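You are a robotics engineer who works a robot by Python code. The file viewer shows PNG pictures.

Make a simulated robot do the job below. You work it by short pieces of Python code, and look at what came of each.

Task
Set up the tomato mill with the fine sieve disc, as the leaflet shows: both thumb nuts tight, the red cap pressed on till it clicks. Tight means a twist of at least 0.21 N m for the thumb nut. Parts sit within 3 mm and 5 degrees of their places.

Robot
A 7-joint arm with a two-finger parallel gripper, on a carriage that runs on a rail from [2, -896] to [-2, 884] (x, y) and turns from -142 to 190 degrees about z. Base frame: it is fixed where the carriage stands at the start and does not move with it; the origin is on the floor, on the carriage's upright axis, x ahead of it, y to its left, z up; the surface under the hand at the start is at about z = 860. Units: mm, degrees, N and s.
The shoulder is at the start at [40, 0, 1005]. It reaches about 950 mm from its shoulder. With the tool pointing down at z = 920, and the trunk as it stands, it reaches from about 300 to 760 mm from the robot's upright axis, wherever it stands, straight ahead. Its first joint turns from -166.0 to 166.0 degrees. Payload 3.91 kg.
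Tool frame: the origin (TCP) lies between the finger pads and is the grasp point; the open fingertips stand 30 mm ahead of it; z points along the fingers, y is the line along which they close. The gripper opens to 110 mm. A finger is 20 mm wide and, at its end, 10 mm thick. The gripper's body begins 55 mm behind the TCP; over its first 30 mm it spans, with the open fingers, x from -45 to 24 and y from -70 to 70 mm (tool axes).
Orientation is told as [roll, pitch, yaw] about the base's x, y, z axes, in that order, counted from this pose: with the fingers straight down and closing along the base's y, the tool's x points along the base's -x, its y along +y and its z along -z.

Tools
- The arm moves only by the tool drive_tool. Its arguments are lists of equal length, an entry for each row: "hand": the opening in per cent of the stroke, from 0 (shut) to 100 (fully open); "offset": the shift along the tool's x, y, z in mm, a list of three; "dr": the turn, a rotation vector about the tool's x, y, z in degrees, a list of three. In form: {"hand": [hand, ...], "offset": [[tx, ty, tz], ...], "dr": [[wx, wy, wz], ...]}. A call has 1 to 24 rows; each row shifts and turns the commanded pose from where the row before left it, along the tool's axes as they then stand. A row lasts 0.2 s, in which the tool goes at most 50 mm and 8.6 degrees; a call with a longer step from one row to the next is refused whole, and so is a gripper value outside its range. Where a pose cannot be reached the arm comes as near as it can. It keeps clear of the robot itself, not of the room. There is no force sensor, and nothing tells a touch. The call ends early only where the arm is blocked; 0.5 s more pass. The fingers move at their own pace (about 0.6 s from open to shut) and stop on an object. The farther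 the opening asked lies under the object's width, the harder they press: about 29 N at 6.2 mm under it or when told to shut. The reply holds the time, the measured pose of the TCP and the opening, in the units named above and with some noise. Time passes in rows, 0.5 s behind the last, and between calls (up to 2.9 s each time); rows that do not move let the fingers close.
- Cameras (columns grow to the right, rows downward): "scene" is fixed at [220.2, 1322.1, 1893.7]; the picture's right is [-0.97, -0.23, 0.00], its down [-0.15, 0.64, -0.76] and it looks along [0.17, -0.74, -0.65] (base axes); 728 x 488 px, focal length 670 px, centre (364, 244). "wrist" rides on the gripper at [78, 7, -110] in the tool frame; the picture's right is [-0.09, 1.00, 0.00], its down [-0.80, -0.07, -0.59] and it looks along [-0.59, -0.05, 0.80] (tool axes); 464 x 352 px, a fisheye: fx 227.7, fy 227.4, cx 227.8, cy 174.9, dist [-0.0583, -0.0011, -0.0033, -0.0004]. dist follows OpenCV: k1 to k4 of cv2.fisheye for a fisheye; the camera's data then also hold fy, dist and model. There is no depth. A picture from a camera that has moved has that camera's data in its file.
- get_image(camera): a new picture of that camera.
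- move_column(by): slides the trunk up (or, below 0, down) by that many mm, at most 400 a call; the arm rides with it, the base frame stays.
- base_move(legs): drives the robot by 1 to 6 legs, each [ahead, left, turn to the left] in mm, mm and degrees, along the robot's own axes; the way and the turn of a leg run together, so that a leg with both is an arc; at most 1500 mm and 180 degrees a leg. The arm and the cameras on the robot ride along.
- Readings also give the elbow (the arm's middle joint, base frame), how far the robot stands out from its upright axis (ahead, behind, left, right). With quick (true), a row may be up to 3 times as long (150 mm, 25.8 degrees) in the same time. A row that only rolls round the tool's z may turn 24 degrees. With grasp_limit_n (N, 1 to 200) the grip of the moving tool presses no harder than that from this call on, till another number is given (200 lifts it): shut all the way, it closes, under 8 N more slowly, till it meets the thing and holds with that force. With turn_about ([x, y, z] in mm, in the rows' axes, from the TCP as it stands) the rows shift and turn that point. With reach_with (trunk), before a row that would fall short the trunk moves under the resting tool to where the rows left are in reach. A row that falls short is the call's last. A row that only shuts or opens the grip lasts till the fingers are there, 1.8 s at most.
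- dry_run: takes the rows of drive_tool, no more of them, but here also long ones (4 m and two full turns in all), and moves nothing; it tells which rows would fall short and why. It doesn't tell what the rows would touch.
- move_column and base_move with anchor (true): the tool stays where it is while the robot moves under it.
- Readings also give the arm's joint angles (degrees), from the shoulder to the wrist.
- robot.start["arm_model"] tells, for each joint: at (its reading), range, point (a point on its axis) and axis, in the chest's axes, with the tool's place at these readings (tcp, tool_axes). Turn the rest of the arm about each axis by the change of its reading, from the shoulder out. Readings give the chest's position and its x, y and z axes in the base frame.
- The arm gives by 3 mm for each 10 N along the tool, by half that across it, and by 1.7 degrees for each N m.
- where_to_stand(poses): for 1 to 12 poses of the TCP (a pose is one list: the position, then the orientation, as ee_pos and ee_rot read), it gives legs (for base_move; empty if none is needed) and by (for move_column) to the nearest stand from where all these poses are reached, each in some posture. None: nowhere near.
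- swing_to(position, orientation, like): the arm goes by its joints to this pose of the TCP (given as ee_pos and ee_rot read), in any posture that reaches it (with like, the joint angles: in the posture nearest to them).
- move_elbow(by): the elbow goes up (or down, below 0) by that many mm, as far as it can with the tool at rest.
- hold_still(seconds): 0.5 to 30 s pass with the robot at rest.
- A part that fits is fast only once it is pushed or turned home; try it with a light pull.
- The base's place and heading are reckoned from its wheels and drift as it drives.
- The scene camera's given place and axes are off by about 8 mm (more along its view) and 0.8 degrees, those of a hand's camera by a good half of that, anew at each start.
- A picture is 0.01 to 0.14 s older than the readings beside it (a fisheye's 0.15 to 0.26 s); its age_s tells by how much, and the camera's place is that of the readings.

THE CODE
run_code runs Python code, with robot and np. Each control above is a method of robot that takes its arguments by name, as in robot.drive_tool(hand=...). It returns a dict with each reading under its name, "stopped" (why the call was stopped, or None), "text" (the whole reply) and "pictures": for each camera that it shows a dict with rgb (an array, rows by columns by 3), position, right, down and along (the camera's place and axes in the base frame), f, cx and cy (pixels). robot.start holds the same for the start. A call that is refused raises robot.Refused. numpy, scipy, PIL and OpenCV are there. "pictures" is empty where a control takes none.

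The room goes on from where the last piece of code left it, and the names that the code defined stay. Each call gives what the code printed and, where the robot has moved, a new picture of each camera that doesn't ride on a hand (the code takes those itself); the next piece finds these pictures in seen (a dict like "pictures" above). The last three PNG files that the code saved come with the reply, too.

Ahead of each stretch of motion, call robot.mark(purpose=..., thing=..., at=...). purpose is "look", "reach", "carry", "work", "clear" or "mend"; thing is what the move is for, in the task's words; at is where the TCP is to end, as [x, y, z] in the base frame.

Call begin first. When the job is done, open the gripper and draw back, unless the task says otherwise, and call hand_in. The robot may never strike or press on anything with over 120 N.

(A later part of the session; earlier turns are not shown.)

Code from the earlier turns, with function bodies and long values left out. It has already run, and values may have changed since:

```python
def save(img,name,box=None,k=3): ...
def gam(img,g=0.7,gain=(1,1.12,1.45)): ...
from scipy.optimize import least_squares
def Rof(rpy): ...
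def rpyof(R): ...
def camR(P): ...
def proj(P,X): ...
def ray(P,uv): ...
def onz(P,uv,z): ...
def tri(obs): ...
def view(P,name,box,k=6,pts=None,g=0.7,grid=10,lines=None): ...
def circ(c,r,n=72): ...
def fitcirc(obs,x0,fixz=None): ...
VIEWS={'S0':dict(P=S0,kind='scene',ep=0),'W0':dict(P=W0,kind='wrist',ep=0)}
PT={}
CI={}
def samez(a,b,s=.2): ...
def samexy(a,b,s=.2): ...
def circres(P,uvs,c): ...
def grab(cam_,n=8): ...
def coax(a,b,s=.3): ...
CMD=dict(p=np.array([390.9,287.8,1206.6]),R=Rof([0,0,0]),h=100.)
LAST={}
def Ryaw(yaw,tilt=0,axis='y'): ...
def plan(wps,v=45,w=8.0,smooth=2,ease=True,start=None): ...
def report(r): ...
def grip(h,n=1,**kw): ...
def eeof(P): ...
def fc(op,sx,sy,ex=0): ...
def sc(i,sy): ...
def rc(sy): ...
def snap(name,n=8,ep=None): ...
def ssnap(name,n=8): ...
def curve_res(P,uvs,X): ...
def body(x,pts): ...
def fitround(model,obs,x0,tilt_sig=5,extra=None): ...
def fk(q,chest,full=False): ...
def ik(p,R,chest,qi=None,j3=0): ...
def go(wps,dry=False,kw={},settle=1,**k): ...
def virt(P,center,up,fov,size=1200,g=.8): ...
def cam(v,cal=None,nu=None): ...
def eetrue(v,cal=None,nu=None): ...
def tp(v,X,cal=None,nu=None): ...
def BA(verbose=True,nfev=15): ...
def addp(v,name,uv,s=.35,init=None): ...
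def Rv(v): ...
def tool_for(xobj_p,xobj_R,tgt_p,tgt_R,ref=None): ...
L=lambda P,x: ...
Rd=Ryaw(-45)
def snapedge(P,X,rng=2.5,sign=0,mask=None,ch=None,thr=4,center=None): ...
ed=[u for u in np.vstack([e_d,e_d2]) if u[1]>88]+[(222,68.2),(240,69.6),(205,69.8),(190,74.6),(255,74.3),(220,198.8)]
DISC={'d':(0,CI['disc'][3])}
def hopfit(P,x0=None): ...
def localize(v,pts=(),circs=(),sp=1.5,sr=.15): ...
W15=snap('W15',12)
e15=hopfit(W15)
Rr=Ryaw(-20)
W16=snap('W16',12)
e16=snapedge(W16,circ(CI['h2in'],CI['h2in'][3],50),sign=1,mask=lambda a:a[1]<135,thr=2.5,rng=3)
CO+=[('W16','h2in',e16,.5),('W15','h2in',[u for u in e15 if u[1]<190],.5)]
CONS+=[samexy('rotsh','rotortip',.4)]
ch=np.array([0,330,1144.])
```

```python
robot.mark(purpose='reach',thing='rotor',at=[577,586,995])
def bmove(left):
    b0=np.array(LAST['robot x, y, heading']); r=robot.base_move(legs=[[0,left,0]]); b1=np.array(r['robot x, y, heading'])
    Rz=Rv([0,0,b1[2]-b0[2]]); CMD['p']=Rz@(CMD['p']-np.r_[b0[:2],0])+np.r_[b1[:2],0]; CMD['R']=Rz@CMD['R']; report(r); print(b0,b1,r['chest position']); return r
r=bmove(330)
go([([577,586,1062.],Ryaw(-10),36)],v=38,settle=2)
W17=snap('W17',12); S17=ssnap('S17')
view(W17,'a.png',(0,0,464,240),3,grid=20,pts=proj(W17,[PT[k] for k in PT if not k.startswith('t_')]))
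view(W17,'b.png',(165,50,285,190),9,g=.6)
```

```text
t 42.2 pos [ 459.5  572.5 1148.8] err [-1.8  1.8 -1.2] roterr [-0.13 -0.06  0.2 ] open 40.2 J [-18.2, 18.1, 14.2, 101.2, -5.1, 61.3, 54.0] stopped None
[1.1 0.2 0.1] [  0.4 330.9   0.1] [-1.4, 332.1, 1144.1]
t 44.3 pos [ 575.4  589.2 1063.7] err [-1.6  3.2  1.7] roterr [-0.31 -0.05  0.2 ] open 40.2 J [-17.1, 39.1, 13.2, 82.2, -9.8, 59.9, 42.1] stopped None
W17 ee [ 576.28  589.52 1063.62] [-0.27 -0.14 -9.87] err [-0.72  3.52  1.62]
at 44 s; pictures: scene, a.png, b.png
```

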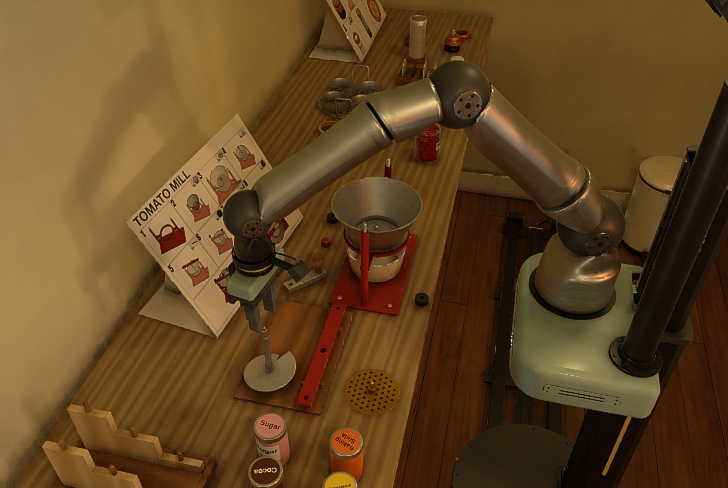

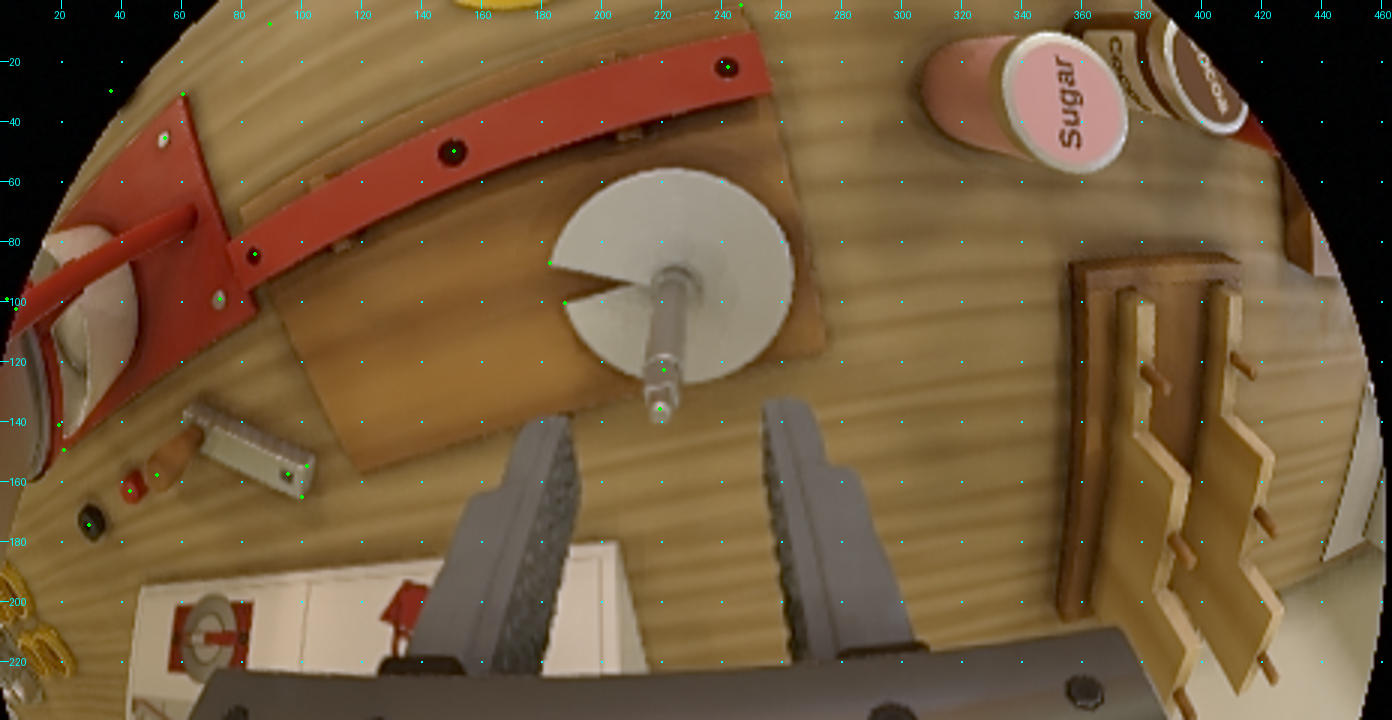

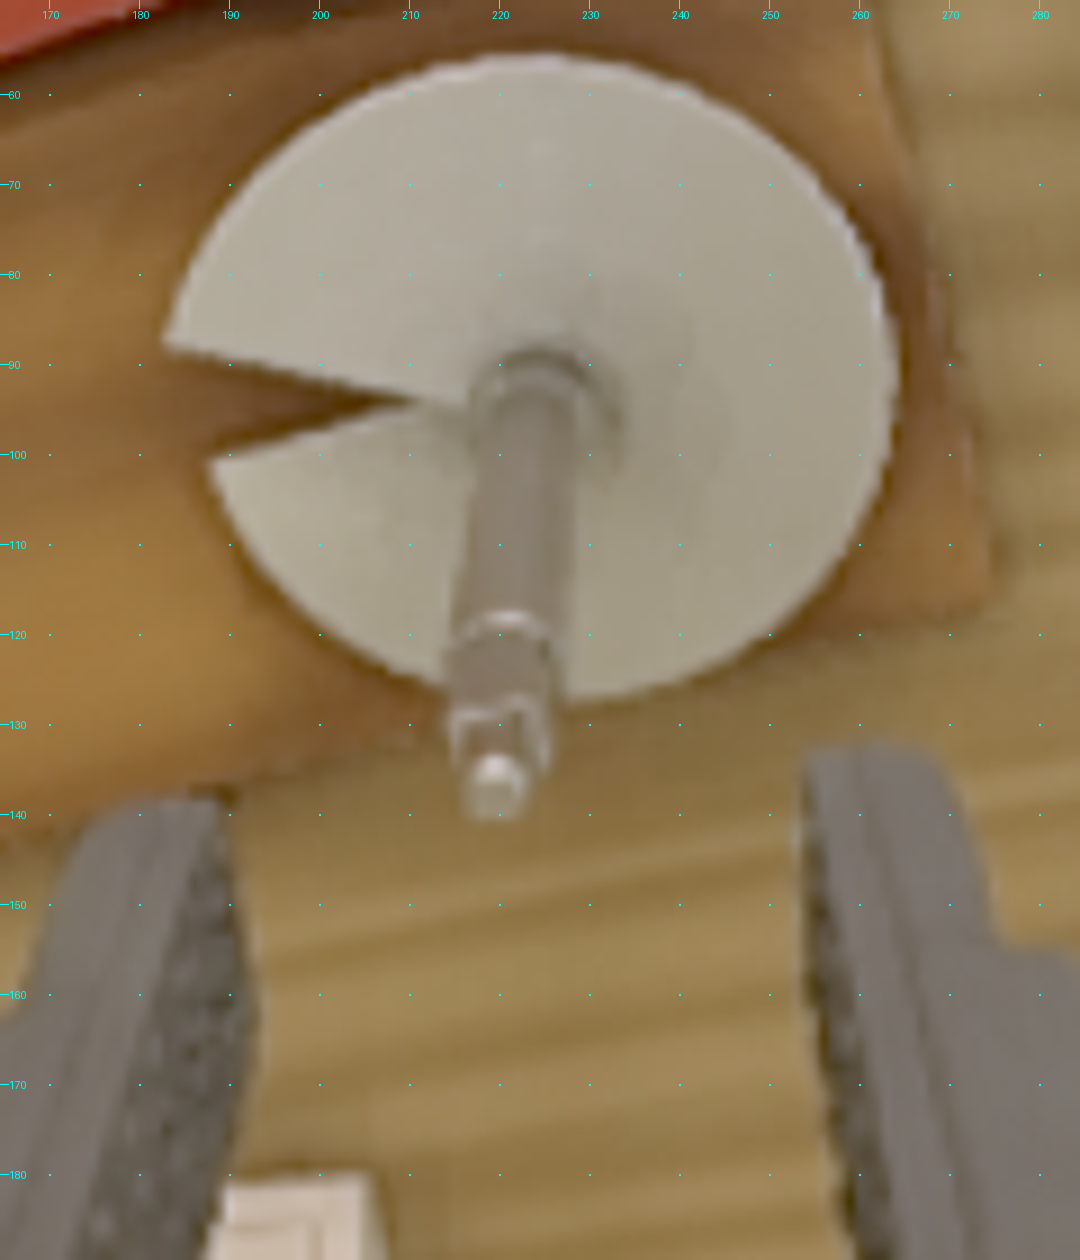

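```python
VIEWS['W17']['ep']=1; VIEWS['S17']['ep']=1; EP=1
view(W17,'a.png',(20,20,170,190),8)
view(W17,'b.png',(205,108,240,148),24,g=.8)
view(W17,'c.png',(225,5,265,40),16)
```

```text
at 44 s; pictures: a.png, b.png, c.png
```

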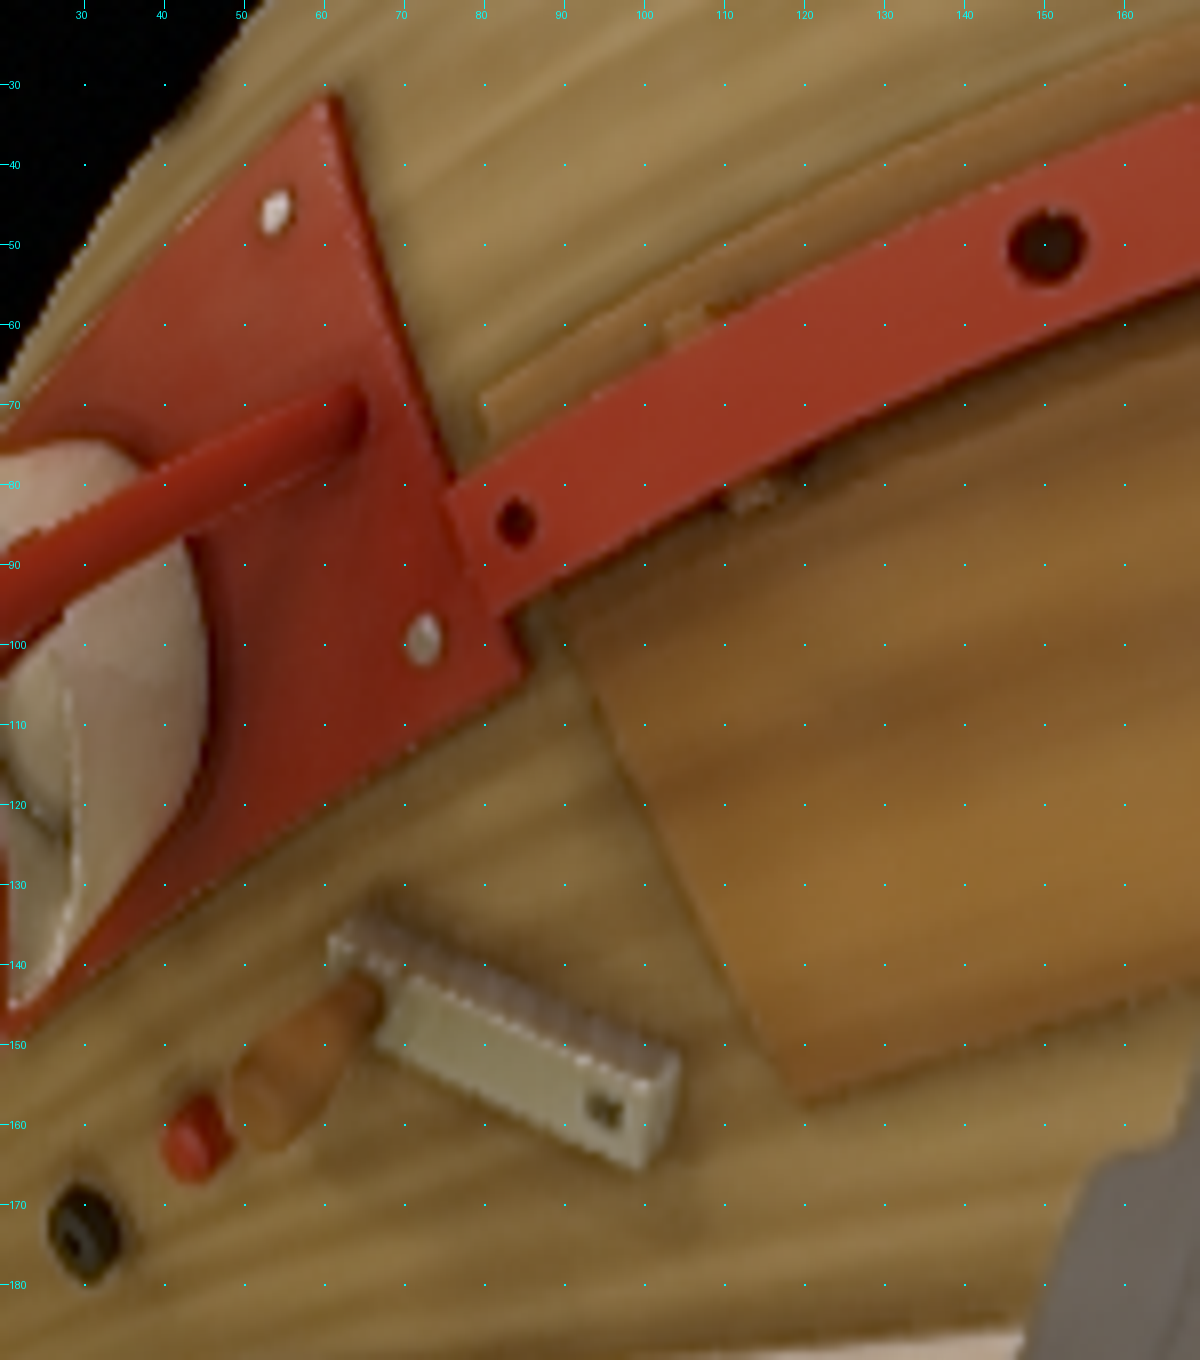

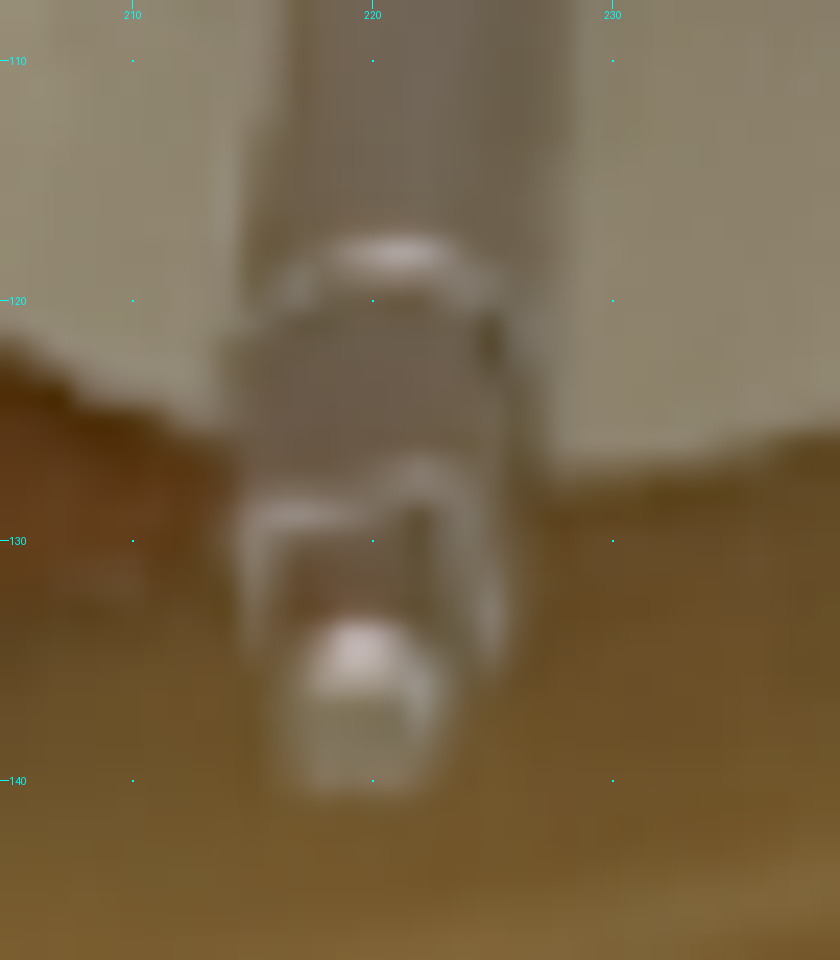

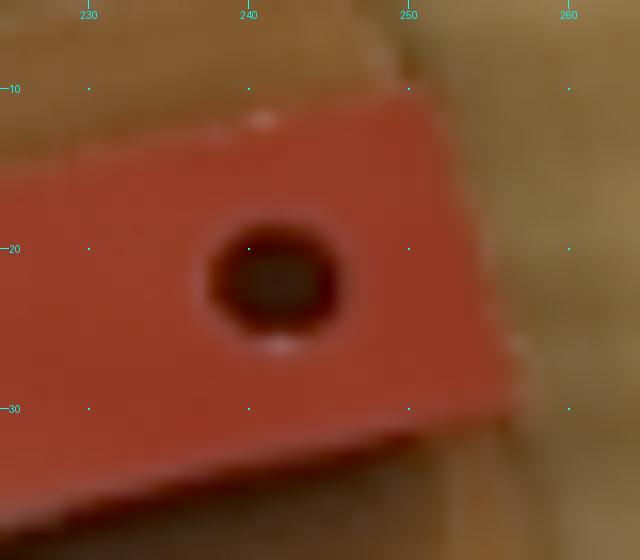

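```python
for n,uv,s in [('screw1',(53.8,46),.5),('screw2',(72.4,99.3),.5),('barh1',(84,84.8),.35),('barh2',(150.2,50.3),.3),('barh3',(241.7,21.9),.3),('crankh',(95,158),.5),('nutB',(28.3,174.5),.5),('corner1',(59.8,31),.6),
    ('bladec',(182.3,87.8),.4),('bladel',(187.5,100.7),.4),('rotortip',(219.3,138.2),.5),('rotsh',(220.5,123),.6)]: addp('W17',n,uv,s)
BA(['pin','barh1','barh2','barh3','rotortip','rotsh','bladec','bladel','crankh','nutB','captop'])
W17=cam('W17')
def helix(r,z0,z1,a0=-90,a1=241,n=120):
    t=np.linspace(0,1,n); a=np.radians(a0+(a1-a0)*t); return np.c_[r*np.cos(a),r*np.sin(a),z0+(z1-z0)*t]
rc_=np.r_[(PT['rotortip'][:2]+PT['rotsh'][:2])/2,0]
eh=snapedge(W17,helix(50.5,874,900,n=70)[1:-1]+rc_,rng=2.5,sign=-1,ch=(0,0,1),mask=lambda a:not(210<a[0]<230 and a[1]>100),thr=3)
ehs=[(243.3,371),(247,362),(256,356),(277,353.7),(295.7,366),(293,376),(284,386),(265,391.5),(251,387),(245,379.5)]
def resh(x):
    X=helix(x[2],x[3],x[4])+[x[0],x[1],0]
    return np.r_[curve_res(W17,eh,X)/.3,curve_res(cam('S0'),ehs,X)/.5,(x[3]-PT['bladel'][2])/1,(x[4]-PT['bladec'][2])/1,(x[:2]-rc_[:2])/.4]
rh=least_squares(resh,[*rc_[:2],50.5,874,900],loss='soft_l1'); print(rh.x,np.std(rh.fun),rc_)
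view(W17,'a.png',(165,45,285,150),9,g=.6,pts=eh,lines=[proj(W17,helix(*rh.x[2:])+[*rh.x[:2],0])])
print('ee',eetrue('W17')[0],CMD['p'])
print('bar corners',onz(W17,[(251,9.7),(257.3,30),(75.3,80.8),(80.7,96.5)],888.2))
print('holes',[np.linalg.norm(np.diff(onz(W17,a,888.2),axis=0)) for a in([(237.4,22),(246,22)],[(145.1,50.8),(155.3,49.8)])])
print('shaft',np.linalg.norm(np.diff(onz(W17,[(214.2,122),(227.5,122)],986),axis=0)),'sq',np.linalg.norm(np.diff(onz(W17,[(214.5,131),(224.7,130)],1000),axis=0)),'peg',np.linalg.norm(np.diff(onz(W17,[(215.8,137),(223,137)],1009),axis=0)))
```

```text
rms 0.7505811640698369
  bigc W0 ring [ 0.68 -0.03 -0.05 -0.1  -0.19 -0.27 -0.32 -0.66  1.32  0.7  -1.88 -0.41]
  bigc W0 hjun [ 0.35  1.02  1.47  0.46 -0.48]
  bigc W0 ringi [-1.2  -0.35  0.39  0.6  -1.71 -0.37 -0.09]
  bigc S0 ringi [-0.15 -1.52 -1.07  0.17  0.06  0.42]
  bigc W12 h2in [ 0.13  0.31 -0.02 -0.05  0.2  -0.05 -0.01  0.02 -0.05 -0.14  0.07 -0.13 -0.03 -0.14 -0.05 -0.16 -0.07  0.12 -0.29  0.1   0.1   0.01  0.12  0.24  0.07  0.31
  0.27  1.15 -0.29 -1.5  -0.13 -0.54]
  bigc S12 h2rim [ 0.24 -2.09 -0.3   0.04 -0.02  0.15 -0.41 -0.1   0.68 -0.33  0.32]
  bigc W15 h2in [-3.87  0.21  0.43  0.05 -0.22  0.22 -0.04  0.3  -0.27  0.05 -0.04  0.04 -0.11 -0.2   0.11 -0.01  0.18 -0.11  0.12 -0.23  0.15 -0.26  0.15  0.08  0.12  0.17
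 -0.06  0.02  0.01]
scene [-3.75 -6.29 -9.83 -0.25  0.14  0.  ] +- [3.06 2.75 3.53 0.11 0.12 0.1 ]
wrist [ 4.26 -2.1  10.02  0.27 -0.36 -0.27] +- [0.25 0.57 0.97 0.09 0.09 0.08]
base [-0.14  0.42 -0.2   0.05] +- [1.33 1.22 0.49 0.16]
nu W12 [-0.24 -0.16  0.18  0.02  0.03 -0.04]
nu W15 [-0.33 -0.92  0.4  -0.    0.03 -0.  ]
nu W16 [ 0.16  1.25 -1.17  0.04 -0.03  0.07]
nu W17 [-0.    0.01 -0.4   0.03 -0.05  0.  ]
pin [449.02 237.18 990.02] +- [0.73 0.88 1.99]
barh1 [493.82 400.89 888.45] +- [0.69 0.73 1.17]
barh2 [493.61 515.73 888.41] +- [0.73 0.8  1.17]
barh3 [493.41 630.55 888.47] +- [0.89 1.01 1.18]
rotortip [ 577.91  586.26 1011.79] +- [1.02 1.01 1.49]
rotsh [577.71 586.3  985.48] +- [1.01 1.02 1.51]
bladec [553.81 542.02 900.12] +- [0.88 0.93 1.34]
bladel [578.45 535.48 874.07] +- [0.98 1.   1.61]
crankh [617.06 342.24 874.95] +- [0.79 0.77 1.26]
nutB [589.01  92.94 876.57] +- [0.87 1.06 1.24]
captop [581.8  182.47 876.06] +- [1.13 1.58 2.67]
[578.5  586.22  50.01 875.95 899.89] 0.6862769291960912 [577.81 586.28   0.  ]
ee [ 575.84  590.06 1063.02] [ 577.  586. 1062.]
bar corners [[479.51 645.22 888.2 ]
 [507.35 645.65 888.2 ]
 [480.27 387.44 888.2 ]
 [507.65 385.86 888.2 ]]
holes [np.float64(9.909413824901145), np.float64(13.684739883502381)]
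shaft 11.206281137248872 sq 8.129638981913004 peg 5.463209706182511
at 44 s; pictures: a.png
```

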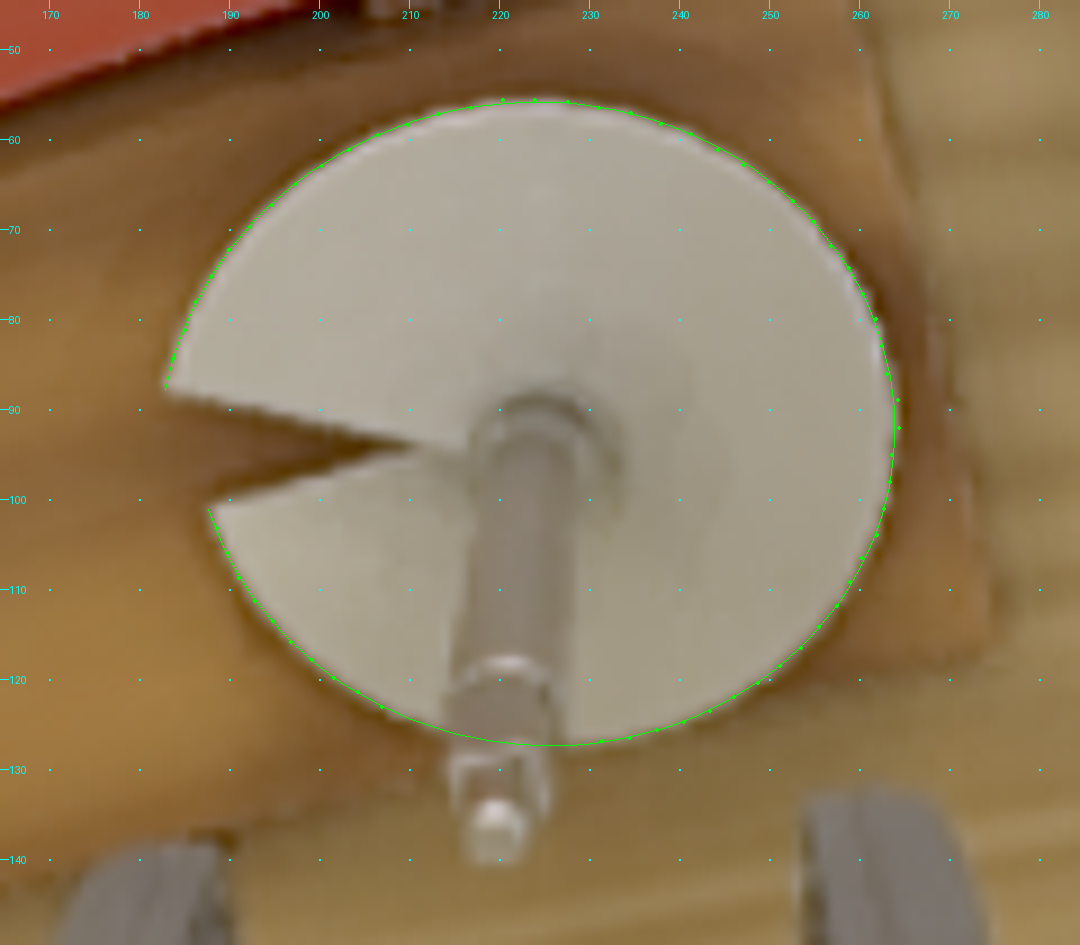

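```python
Rr=Ryaw(-10)
go([([579.2,583.3,1020],Rr,25),([579.2,583.3,974.5],Rr,25)],v=22,settle=2)
W18=snap('W18',8)
HX=helix(*rh.x[2:])
eh=snapedge(W18,helix(*rh.x[2:],n=70)[1:-1]+[*rh.x[:2],0],rng=4,sign=-1,ch=(0,0,1),mask=lambda a:a[1]<130,thr=3)
def fithelix(P,eh,x0,fix=None):
    r=least_squares(lambda x:np.r_[curve_res(P,eh,body(x,HX-[0,0,876]))/.3,(x[3:]-x0[3:])/[.3,.3,2],(x[2]-x0[2])/(fix or 5)],x0,loss='soft_l1'); print('helix',r.x,round(np.std(r.fun),2)); return r.x
xr=fithelix(W18,eh,np.array([578.5,586.2,876,0,0,0]))
p,R=eetrue('W18'); print('in tool',R.T@(xr[:3]-p))
view(W18,'a.png',(130,45,320,225),6,g=.6,pts=eh,lines=[proj(W18,body(xr,HX-[0,0,876]))])
```

```text
t 46.1 pos [576.8 584.9 975. ] err [-2.4  1.6  0.5] roterr [-0.31 -0.05  0.2 ] open 27.3 J [-17.7, 45.7, 11.5, 85.6, -11.0, 49.8, 42.7] stopped None
W18 ee [576.81 585.96 975.28] [-0.23 -0.18 -9.8 ] err [-2.39  2.66  0.78]
helix [578.71 586.77 876.12  -0.03   0.05   0.01] 0.46
in tool [-1.95  1.07 98.97]
at 46 s; pictures: scene, a.png
```

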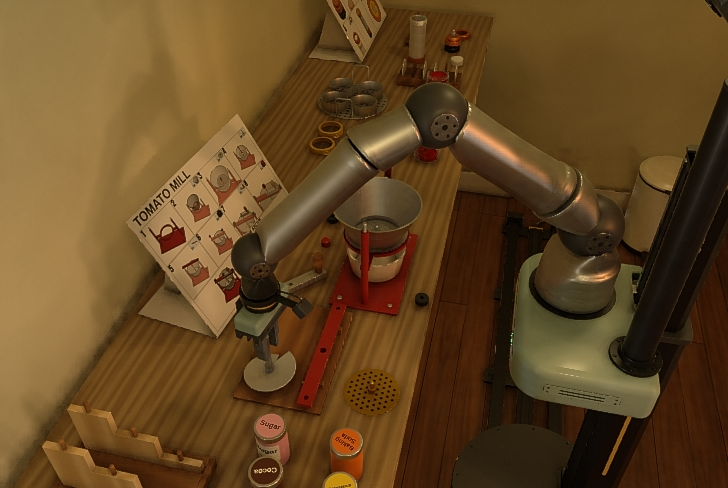

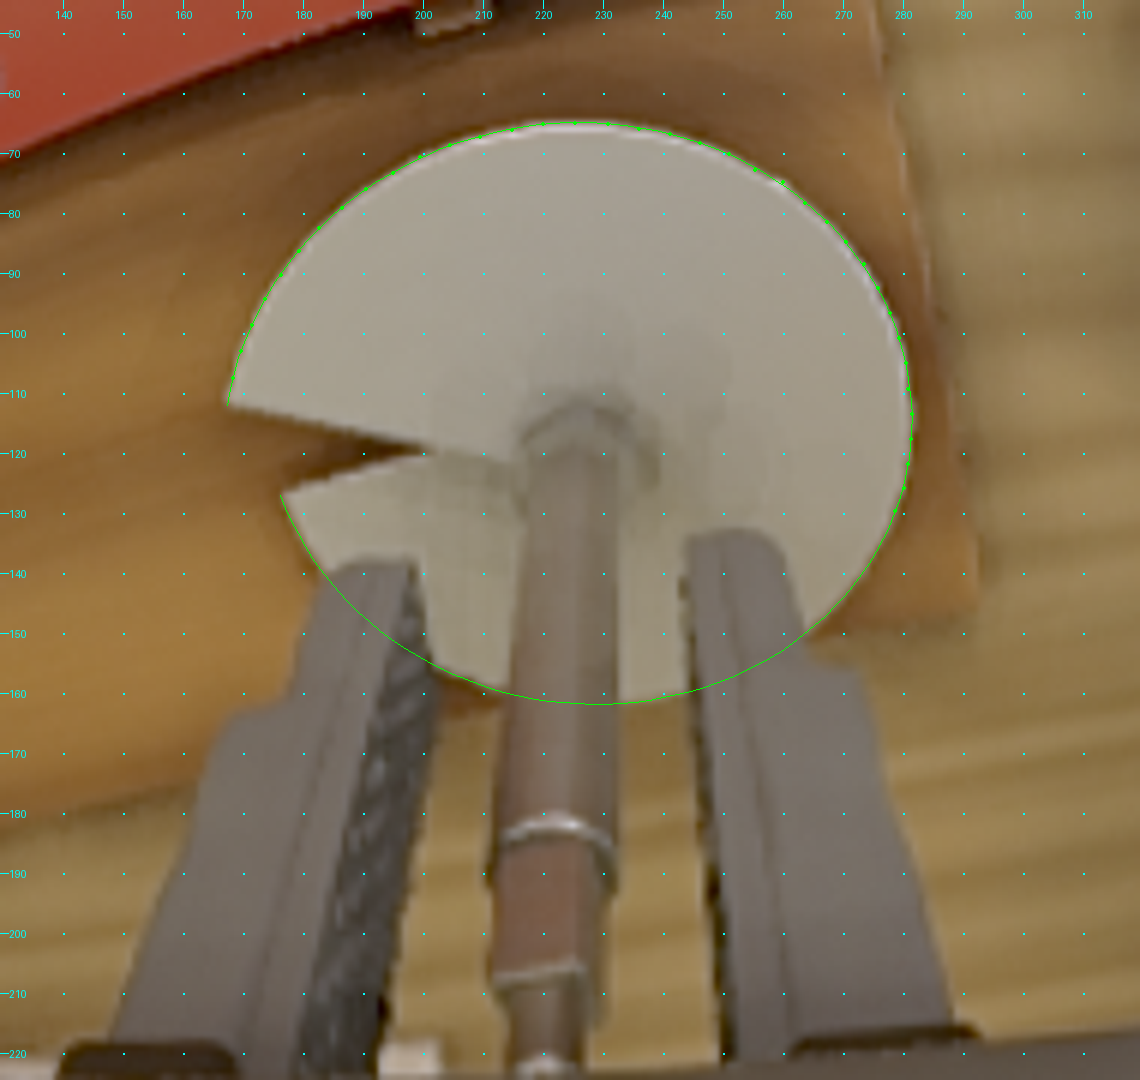

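```python
go([(CMD['p']+Rr@[-1.2,.9,0],Rr,20)],settle=0)
grip(0,1,grasp_limit_n=200)
W19=snap('W19',6)
robot.mark(purpose='carry',thing='rotor',at=[449,236,1075])
p0=CMD['p'].copy()
go([(p0+[0,0,40],Rr,0)],v=12,settle=0,ease=False)
go([(p0+[0,0,110],Rr,0),([448,566,1218],Rr,0)],v=36,settle=0)
W20=snap('W20',4)
view(W19,'a.png',(130,45,320,225),5,g=.6)
view(W20,'b.png',(130,45,320,225),5,g=.6)
```

```text
t 46.9 pos [578.4 584.9 974.7] err [-2.14  0.92  0.2 ] roterr [-0.31 -0.05  0.2 ] open 22.1 J [-17.7, 45.9, 11.4, 85.1, -11.0, 50.0, 42.7] stopped None
t 47.5 pos [578.4 584.9 974.7] err [-2.14  0.92  0.2 ] roterr [-0.21 -0.06  0.2 ] open 11.4 J [-17.7, 45.9, 11.5, 85.1, -11.0, 50.0, 42.6] stopped None
W19 ee [579.26 585.63 975.19] [-0.09 -0.13 -9.81] err [-1.28  1.65  0.69]
t 48.7 pos [ 579.1  586.1 1015. ] err [-1.44  2.12  0.5 ] roterr [-0.31 -0.05  0.2 ] open 11.4 J [-17.4, 42.6, 11.9, 84.1, -10.1, 54.4, 42.0] stopped None
t 50.9 pos [ 445.6  565.6 1219. ] err [-2.4 -0.4  1. ] roterr [-0.31 -0.05  0.2 ] open 11.4 J [-17.3, 12.4, 15.0, 97.4, -3.6, 70.7, 42.9] stopped None
W20 ee [ 446.86  567.03 1219.68] [-0.24 -0.11 -9.83] err [-1.14  1.03  1.68]
at 51 s; pictures: scene, a.png, b.png
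```

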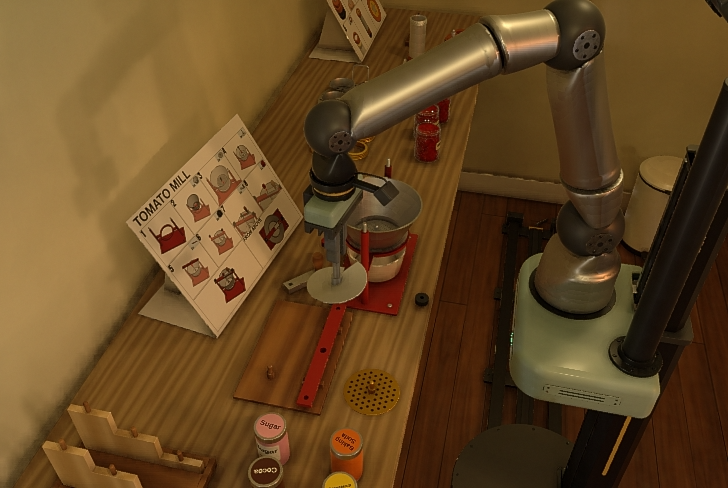

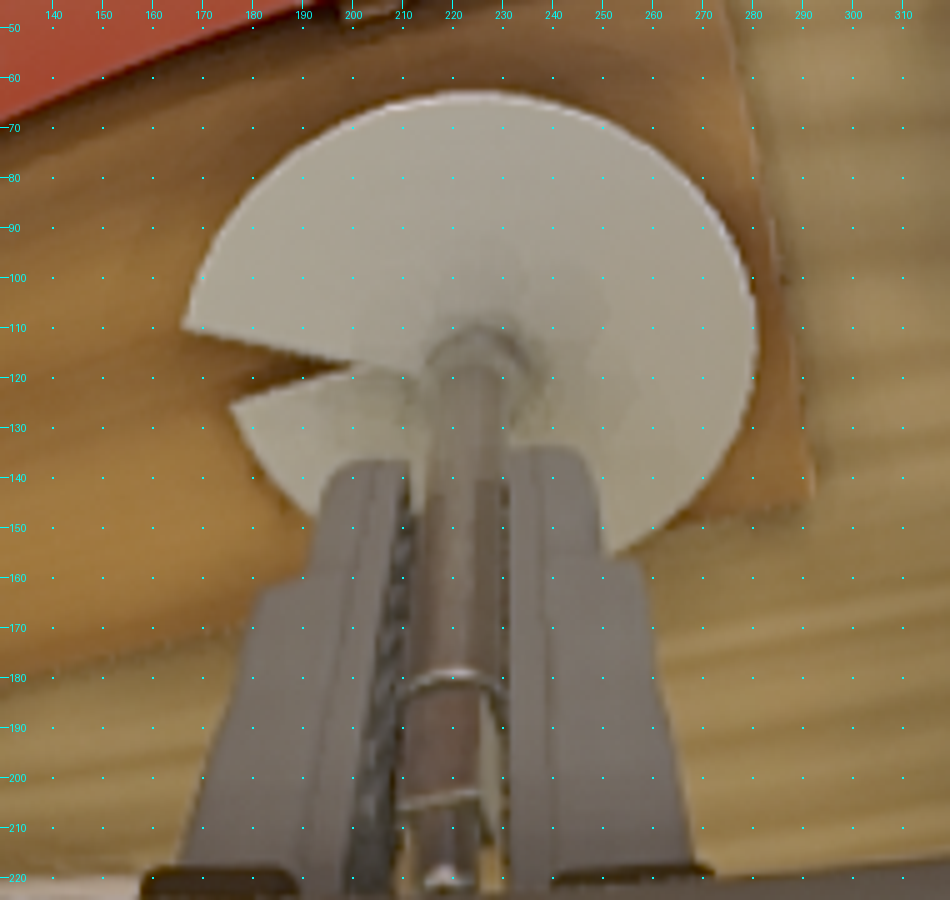

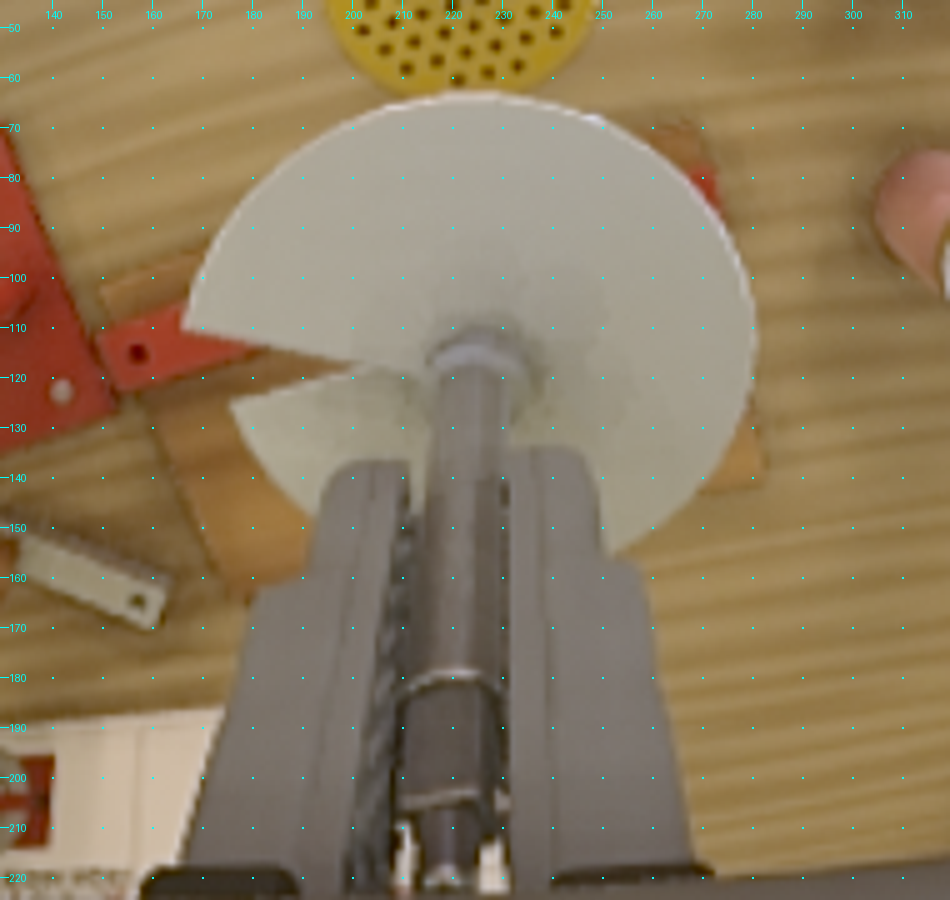

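```python
S20=ssnap('S20')
r=bmove(-330); EP=0
go([([449.5,235,1135.],Rr,0)],v=30,settle=2)
W21=snap('W21',12); S21=ssnap('S21')
view(S20,'a.png',(255,355,285,390),24,pts=proj(S20,[[578.3,586.2,z] for z in(866,872,878,884,890,896)]))
view(W21,'b.png',(0,0,464,240),3,grid=20,lines=[proj(W21,circ(CI[k],CI[k][3])) for k in('h2jun','h2in')],pts=proj(W21,[PT[k] for k in PT if not k.startswith('t_')]))
view(S21,'c.png',(325,150,430,265),10)
```

```text
t 53.2 pos [ 447.1  235.9 1218.6] err [ 0.87 -2.79  0.6 ] roterr [-0.21 -0.06  0.5 ] open 11.4 J [-17.3, 12.4, 15.0, 97.5, -3.6, 70.6, 42.9] stopped None
[  0.4 331.4   0.1] [-3.4  8.  -0.4] [0.7, 6.6, 1144.4]
t 54.9 pos [ 451.1  232.9 1135.2] err [ 1.6 -2.1  0.2] roterr [-0.21 -0.06  0.3 ] open 11.4 J [-17.4, 16.9, 14.3, 105.2, -5.1, 58.5, 43.1] stopped None
W21 ee [ 450.47  233.62 1136.63] [-0.23 -0.14 -9.69] err [ 0.97 -1.38  1.63]
at 55 s; pictures: scene, a.png, b.png, c.png
```

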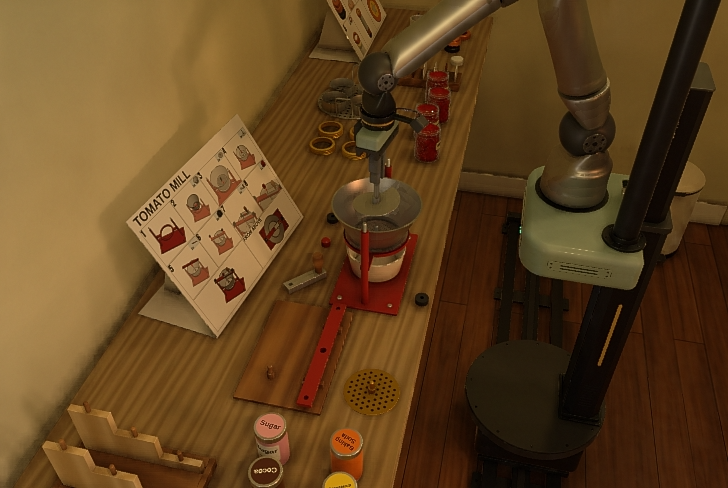

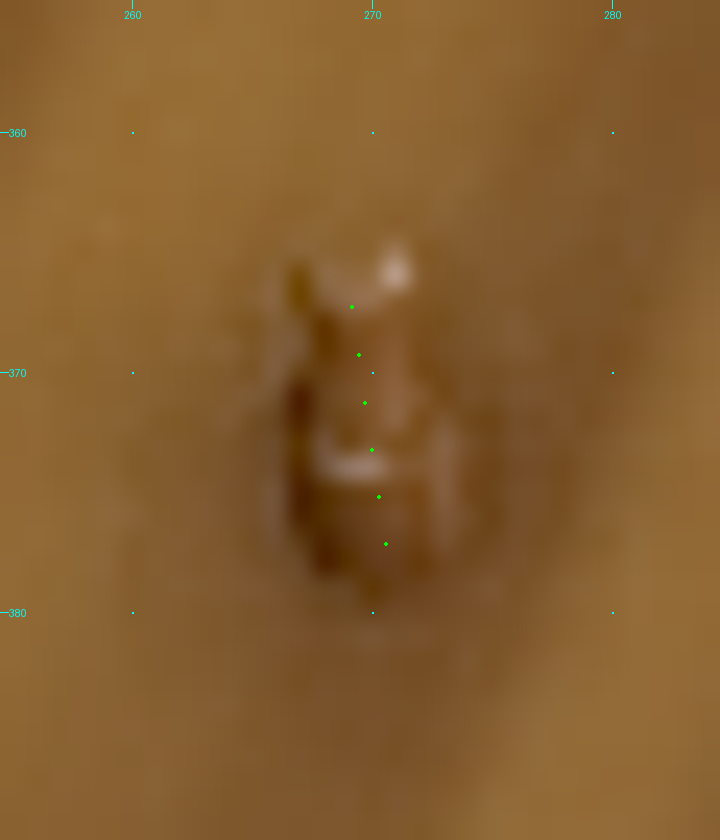

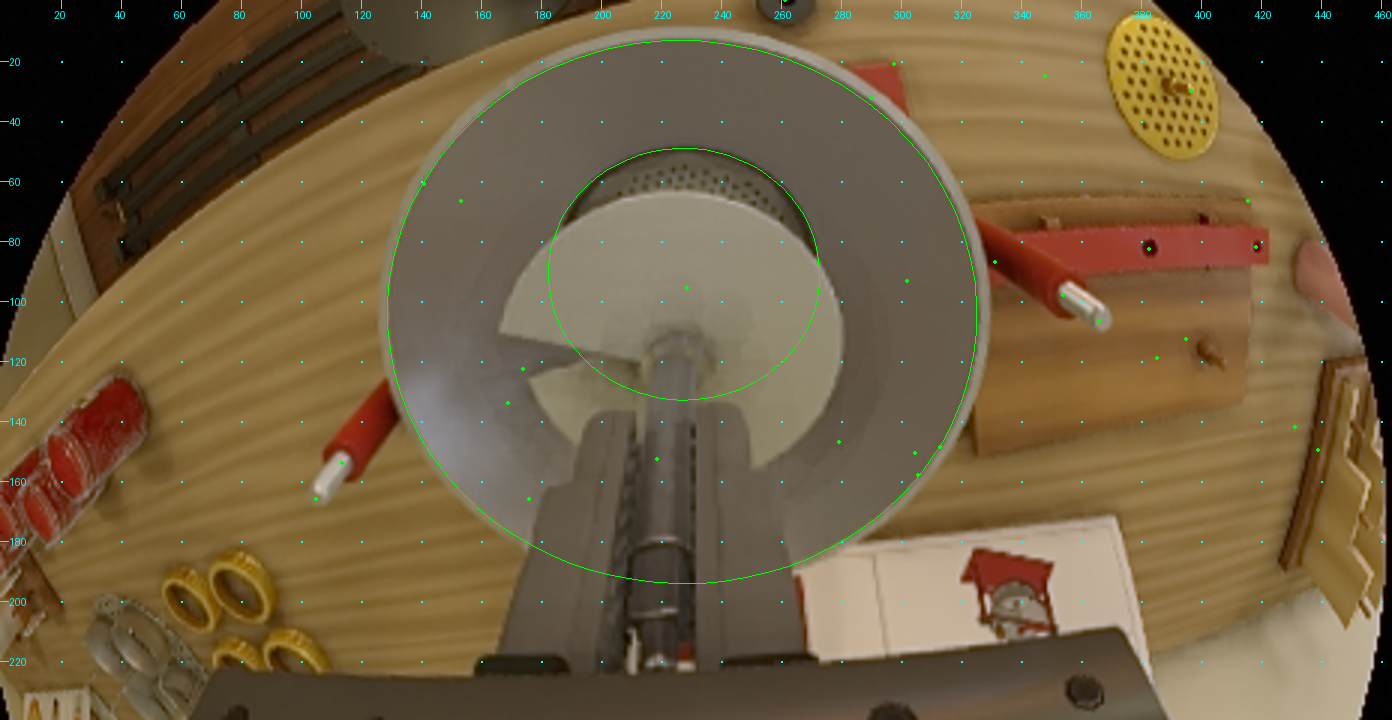

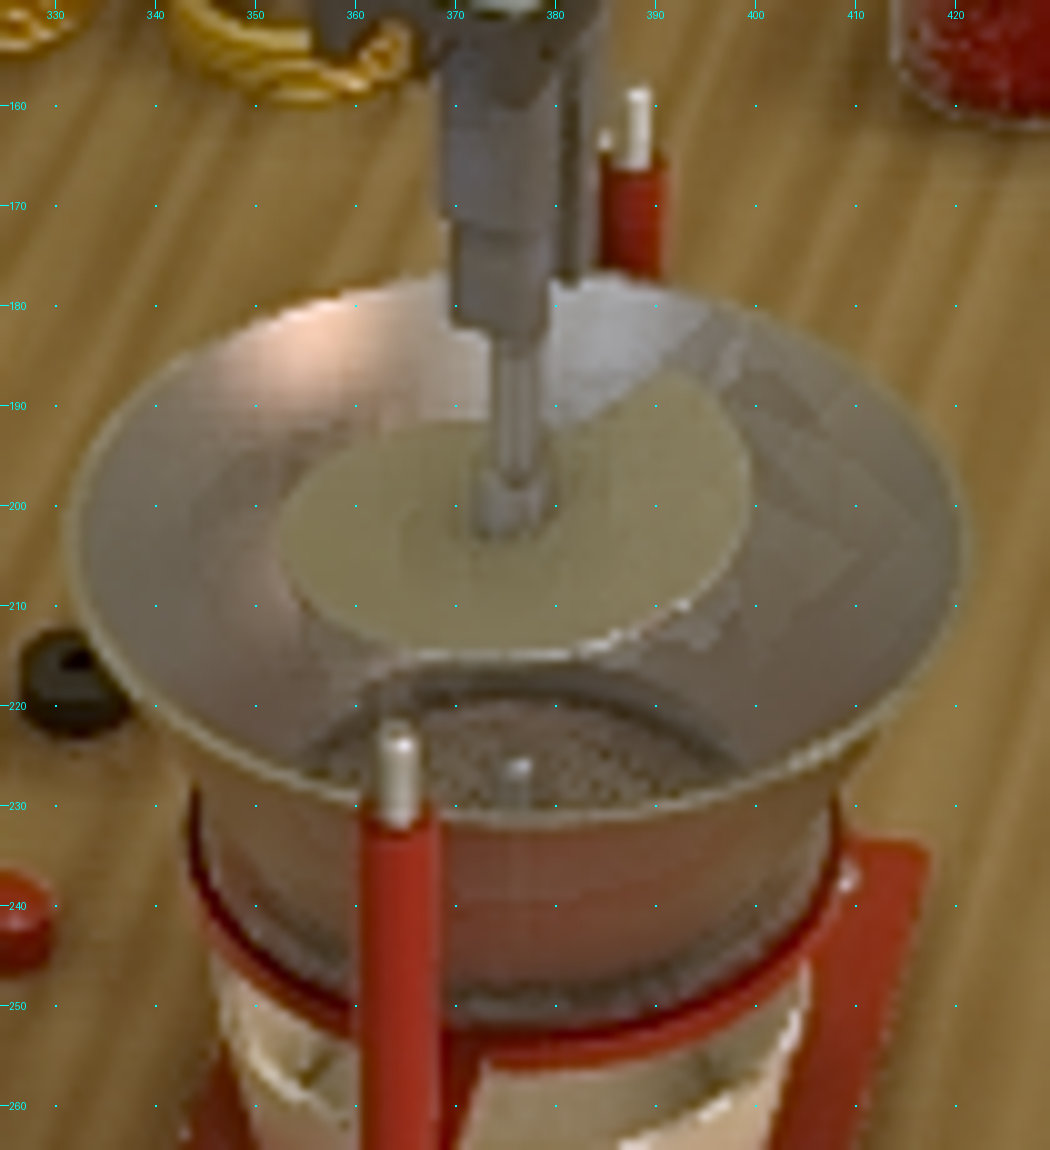

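```python
W12=cam('W12'); xd=fitround(DISC,[(W12,'d',ed)],np.array([450,237.5,1043,0,0.]),tilt_sig=1.)
p,R=eetrue('W12'); dtool=R.T@(xd[:3]-p); print('disc via W15',tp('W15',dtool),'h2in',CI['h2in'])
W15=cam('W15');W16=cam('W16')
for z in(987,988.5,990): print(z,onz(W15,(222,162.7),z),onz(W16,(218.7,87.3),z))
for z in(970,971.5): print('hub',z,fitcirc([(W15,[(212.3,149),(214.5,143),(222.5,140),(230,143),(232.7,149)])],[449,236,z,7],fixz=z)[0],fitcirc([(W16,[(213,84),(214.5,80.3),(218.7,78.6),(223,80.3),(224.4,84)])],[449,236,z,7],fixz=z)[0])
def hop_edges(P,vmax=200,rng=3): return snapedge(P,circ(CI['h2in'],CI['h2in'][3],70),sign=1,mask=lambda a:a[1]<vmax,thr=2.5,rng=rng)
def rotor_fit(v):
    P=cam(v); p,R=eetrue(v); x0=np.r_[p+R@[-0.5,0,99],0,0,0.]
    e=snapedge(P,body(x0,helix(*rh.x[2:],n=70)[1:-1]-[0,0,876]),rng=3,sign=-1,ch=(-.6,1.3,-.2),mask=lambda a:a[1]<140,thr=1.2)
    return e,x0
e21=hop_edges(W21,150)
W21=localize('W21',circs=[('h2in',e21,.4)],sp=2,sr=.25)
# blade outline is unchanged since the lift: take it from the better lit W20/W19
W19=cam('W19'); eh=snapedge(W19,helix(*rh.x[2:],n=70)[1:-1]+[*rh.x[:2],0],rng=4,sign=-1,ch=(0,0,1),mask=lambda a:a[1]<138,thr=3)
p,R=eetrue('W21'); xr=fithelix(W21,eh,np.r_[p+R@[-0.5,0,99],0,0,0.]); rtool=R.T@(xr[:3]-p); print('rtool',rtool)
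view(W21,'a.png',(90,0,390,200),4.5,pts=np.vstack([e21,eh,proj(W21,[PT['studLtip'],PT['studRtip'],xr[:3]+[0,0,109.5],xr[:3]+[0,0,135.8]])]),lines=[proj(W21,body(xr,HX-[0,0,876]))])
```

```text
[ 451.68  235.68 1042.36   -0.09   -0.15] +- [0.17 0.12 0.23 0.45 0.46] rms 0.21897828650632772
disc via W15 [[449.37 236.38 962.61]] h2in [ 449.48  235.39 1048.94   91.79]
987 [450.12 235.54 987.  ] [449.94 236.86 987.  ]
988.5 [449.54 236.34 988.5 ] [449.63 237.08 988.5 ]
990 [448.95 237.14 990.  ] [449.32 237.3  990.  ]
hub 970 [449.91 235.39 970.     6.95] [449.31 236.33 970.     7.09]
hub 971.5 [449.4  236.09 971.5    6.87] [449.03 236.54 971.5    7.05]
W21 nu [ 0.45 -1.02 -0.5   0.07 -0.04  0.  ] +- [0.44 0.48 0.27] rms 0.45 ee [ 450.93  232.59 1136.13] ee-cmd [ 1.43 -2.41  1.13]
helix [ 451.51  232.62 1036.74    0.2     0.14    0.14] 0.45
rtool [-0.27  0.41 99.39]
at 55 s; pictures: a.png
```

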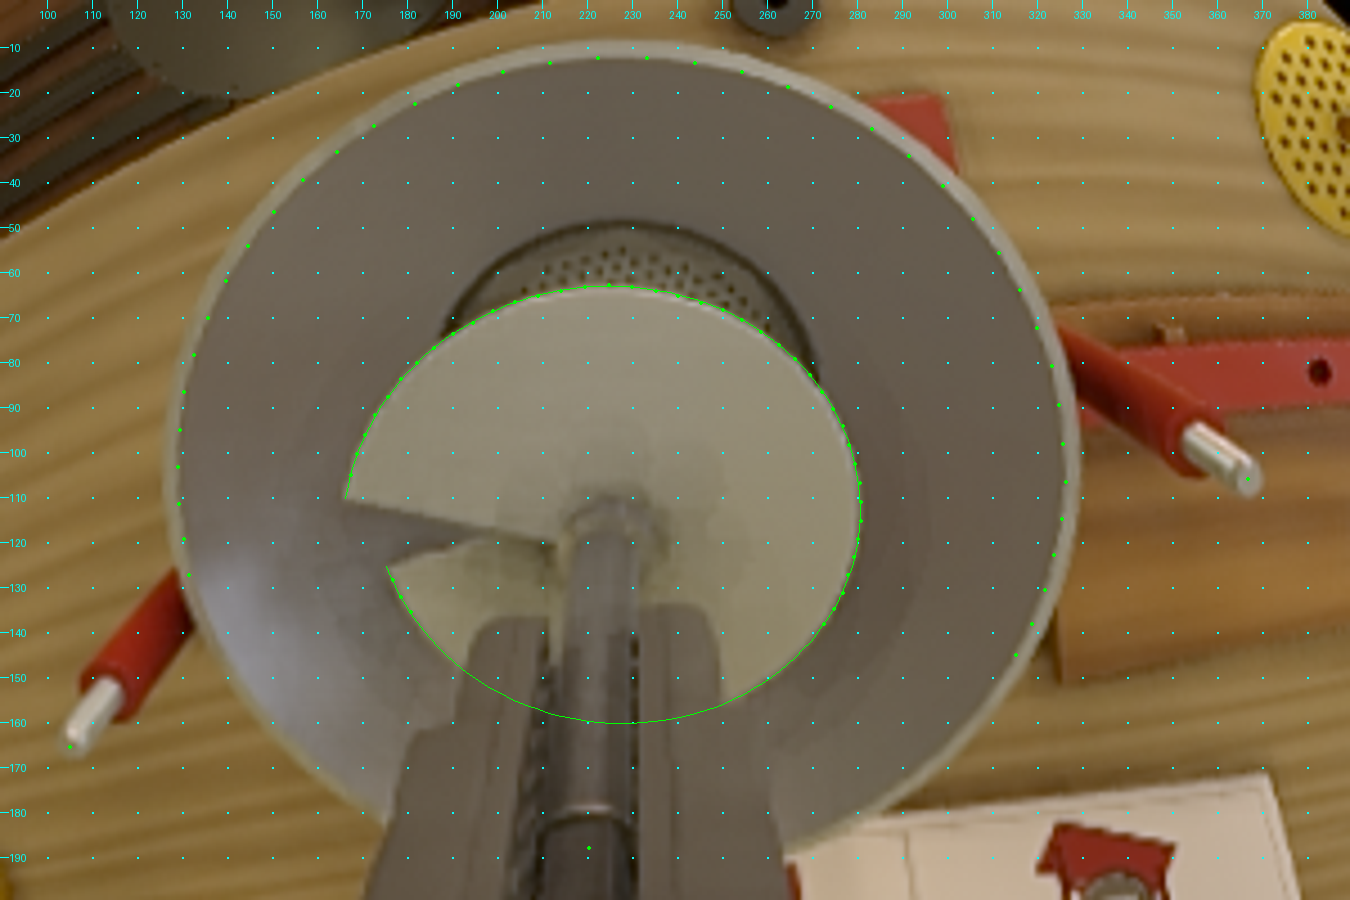

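```python
PIN=np.array([449.5,236.2])
d=np.r_[PIN-xr[:2],0]
go([(CMD['p']+d+[0,0,-20],Rr,0),(CMD['p']+d+[0,0,-47.5],Rr,0)],v=16,settle=2)
W22=snap('W22',12)
e22=hop_edges(W22,170,4); W22=localize('W22',circs=[('h2in',e22,.4)],sp=2,sr=.2)
rb=tp('W22',rtool)[0]; print('rotor',rb,'off',PIN-rb[:2])
view(W22,'a.png',(50,0,410,220),4,pts=np.vstack([e22,eh,proj(W22,[PT['studLtip'],PT['studRtip']])]),lines=[proj(W22,circ(CI['h2jun'],CI['h2jun'][3]))])
```

```text
t 56.4 pos [ 449.7  236.2 1089.1] err [ 2.21 -2.38  1.6 ] roterr [-0.21 -0.06  0.3 ] open 11.4 J [-18.4, 20.5, 13.8, 108.6, -6.4, 51.7, 44.7] stopped None
W22 ee [ 450.05  235.81 1089.38] [-0.21 -0.19 -9.73] err [ 2.56 -2.77  1.88]
W22 nu [-0.7   1.07 -0.25 -0.01  0.03 -0.  ] +- [0.21 0.24 0.19] rms 0.29 ee [ 449.35  236.88 1089.13] ee-cmd [ 1.85 -1.7   1.63]
rotor [449.89 236.81 989.74] off [-0.39 -0.61]
at 56 s; pictures: scene, a.png
```

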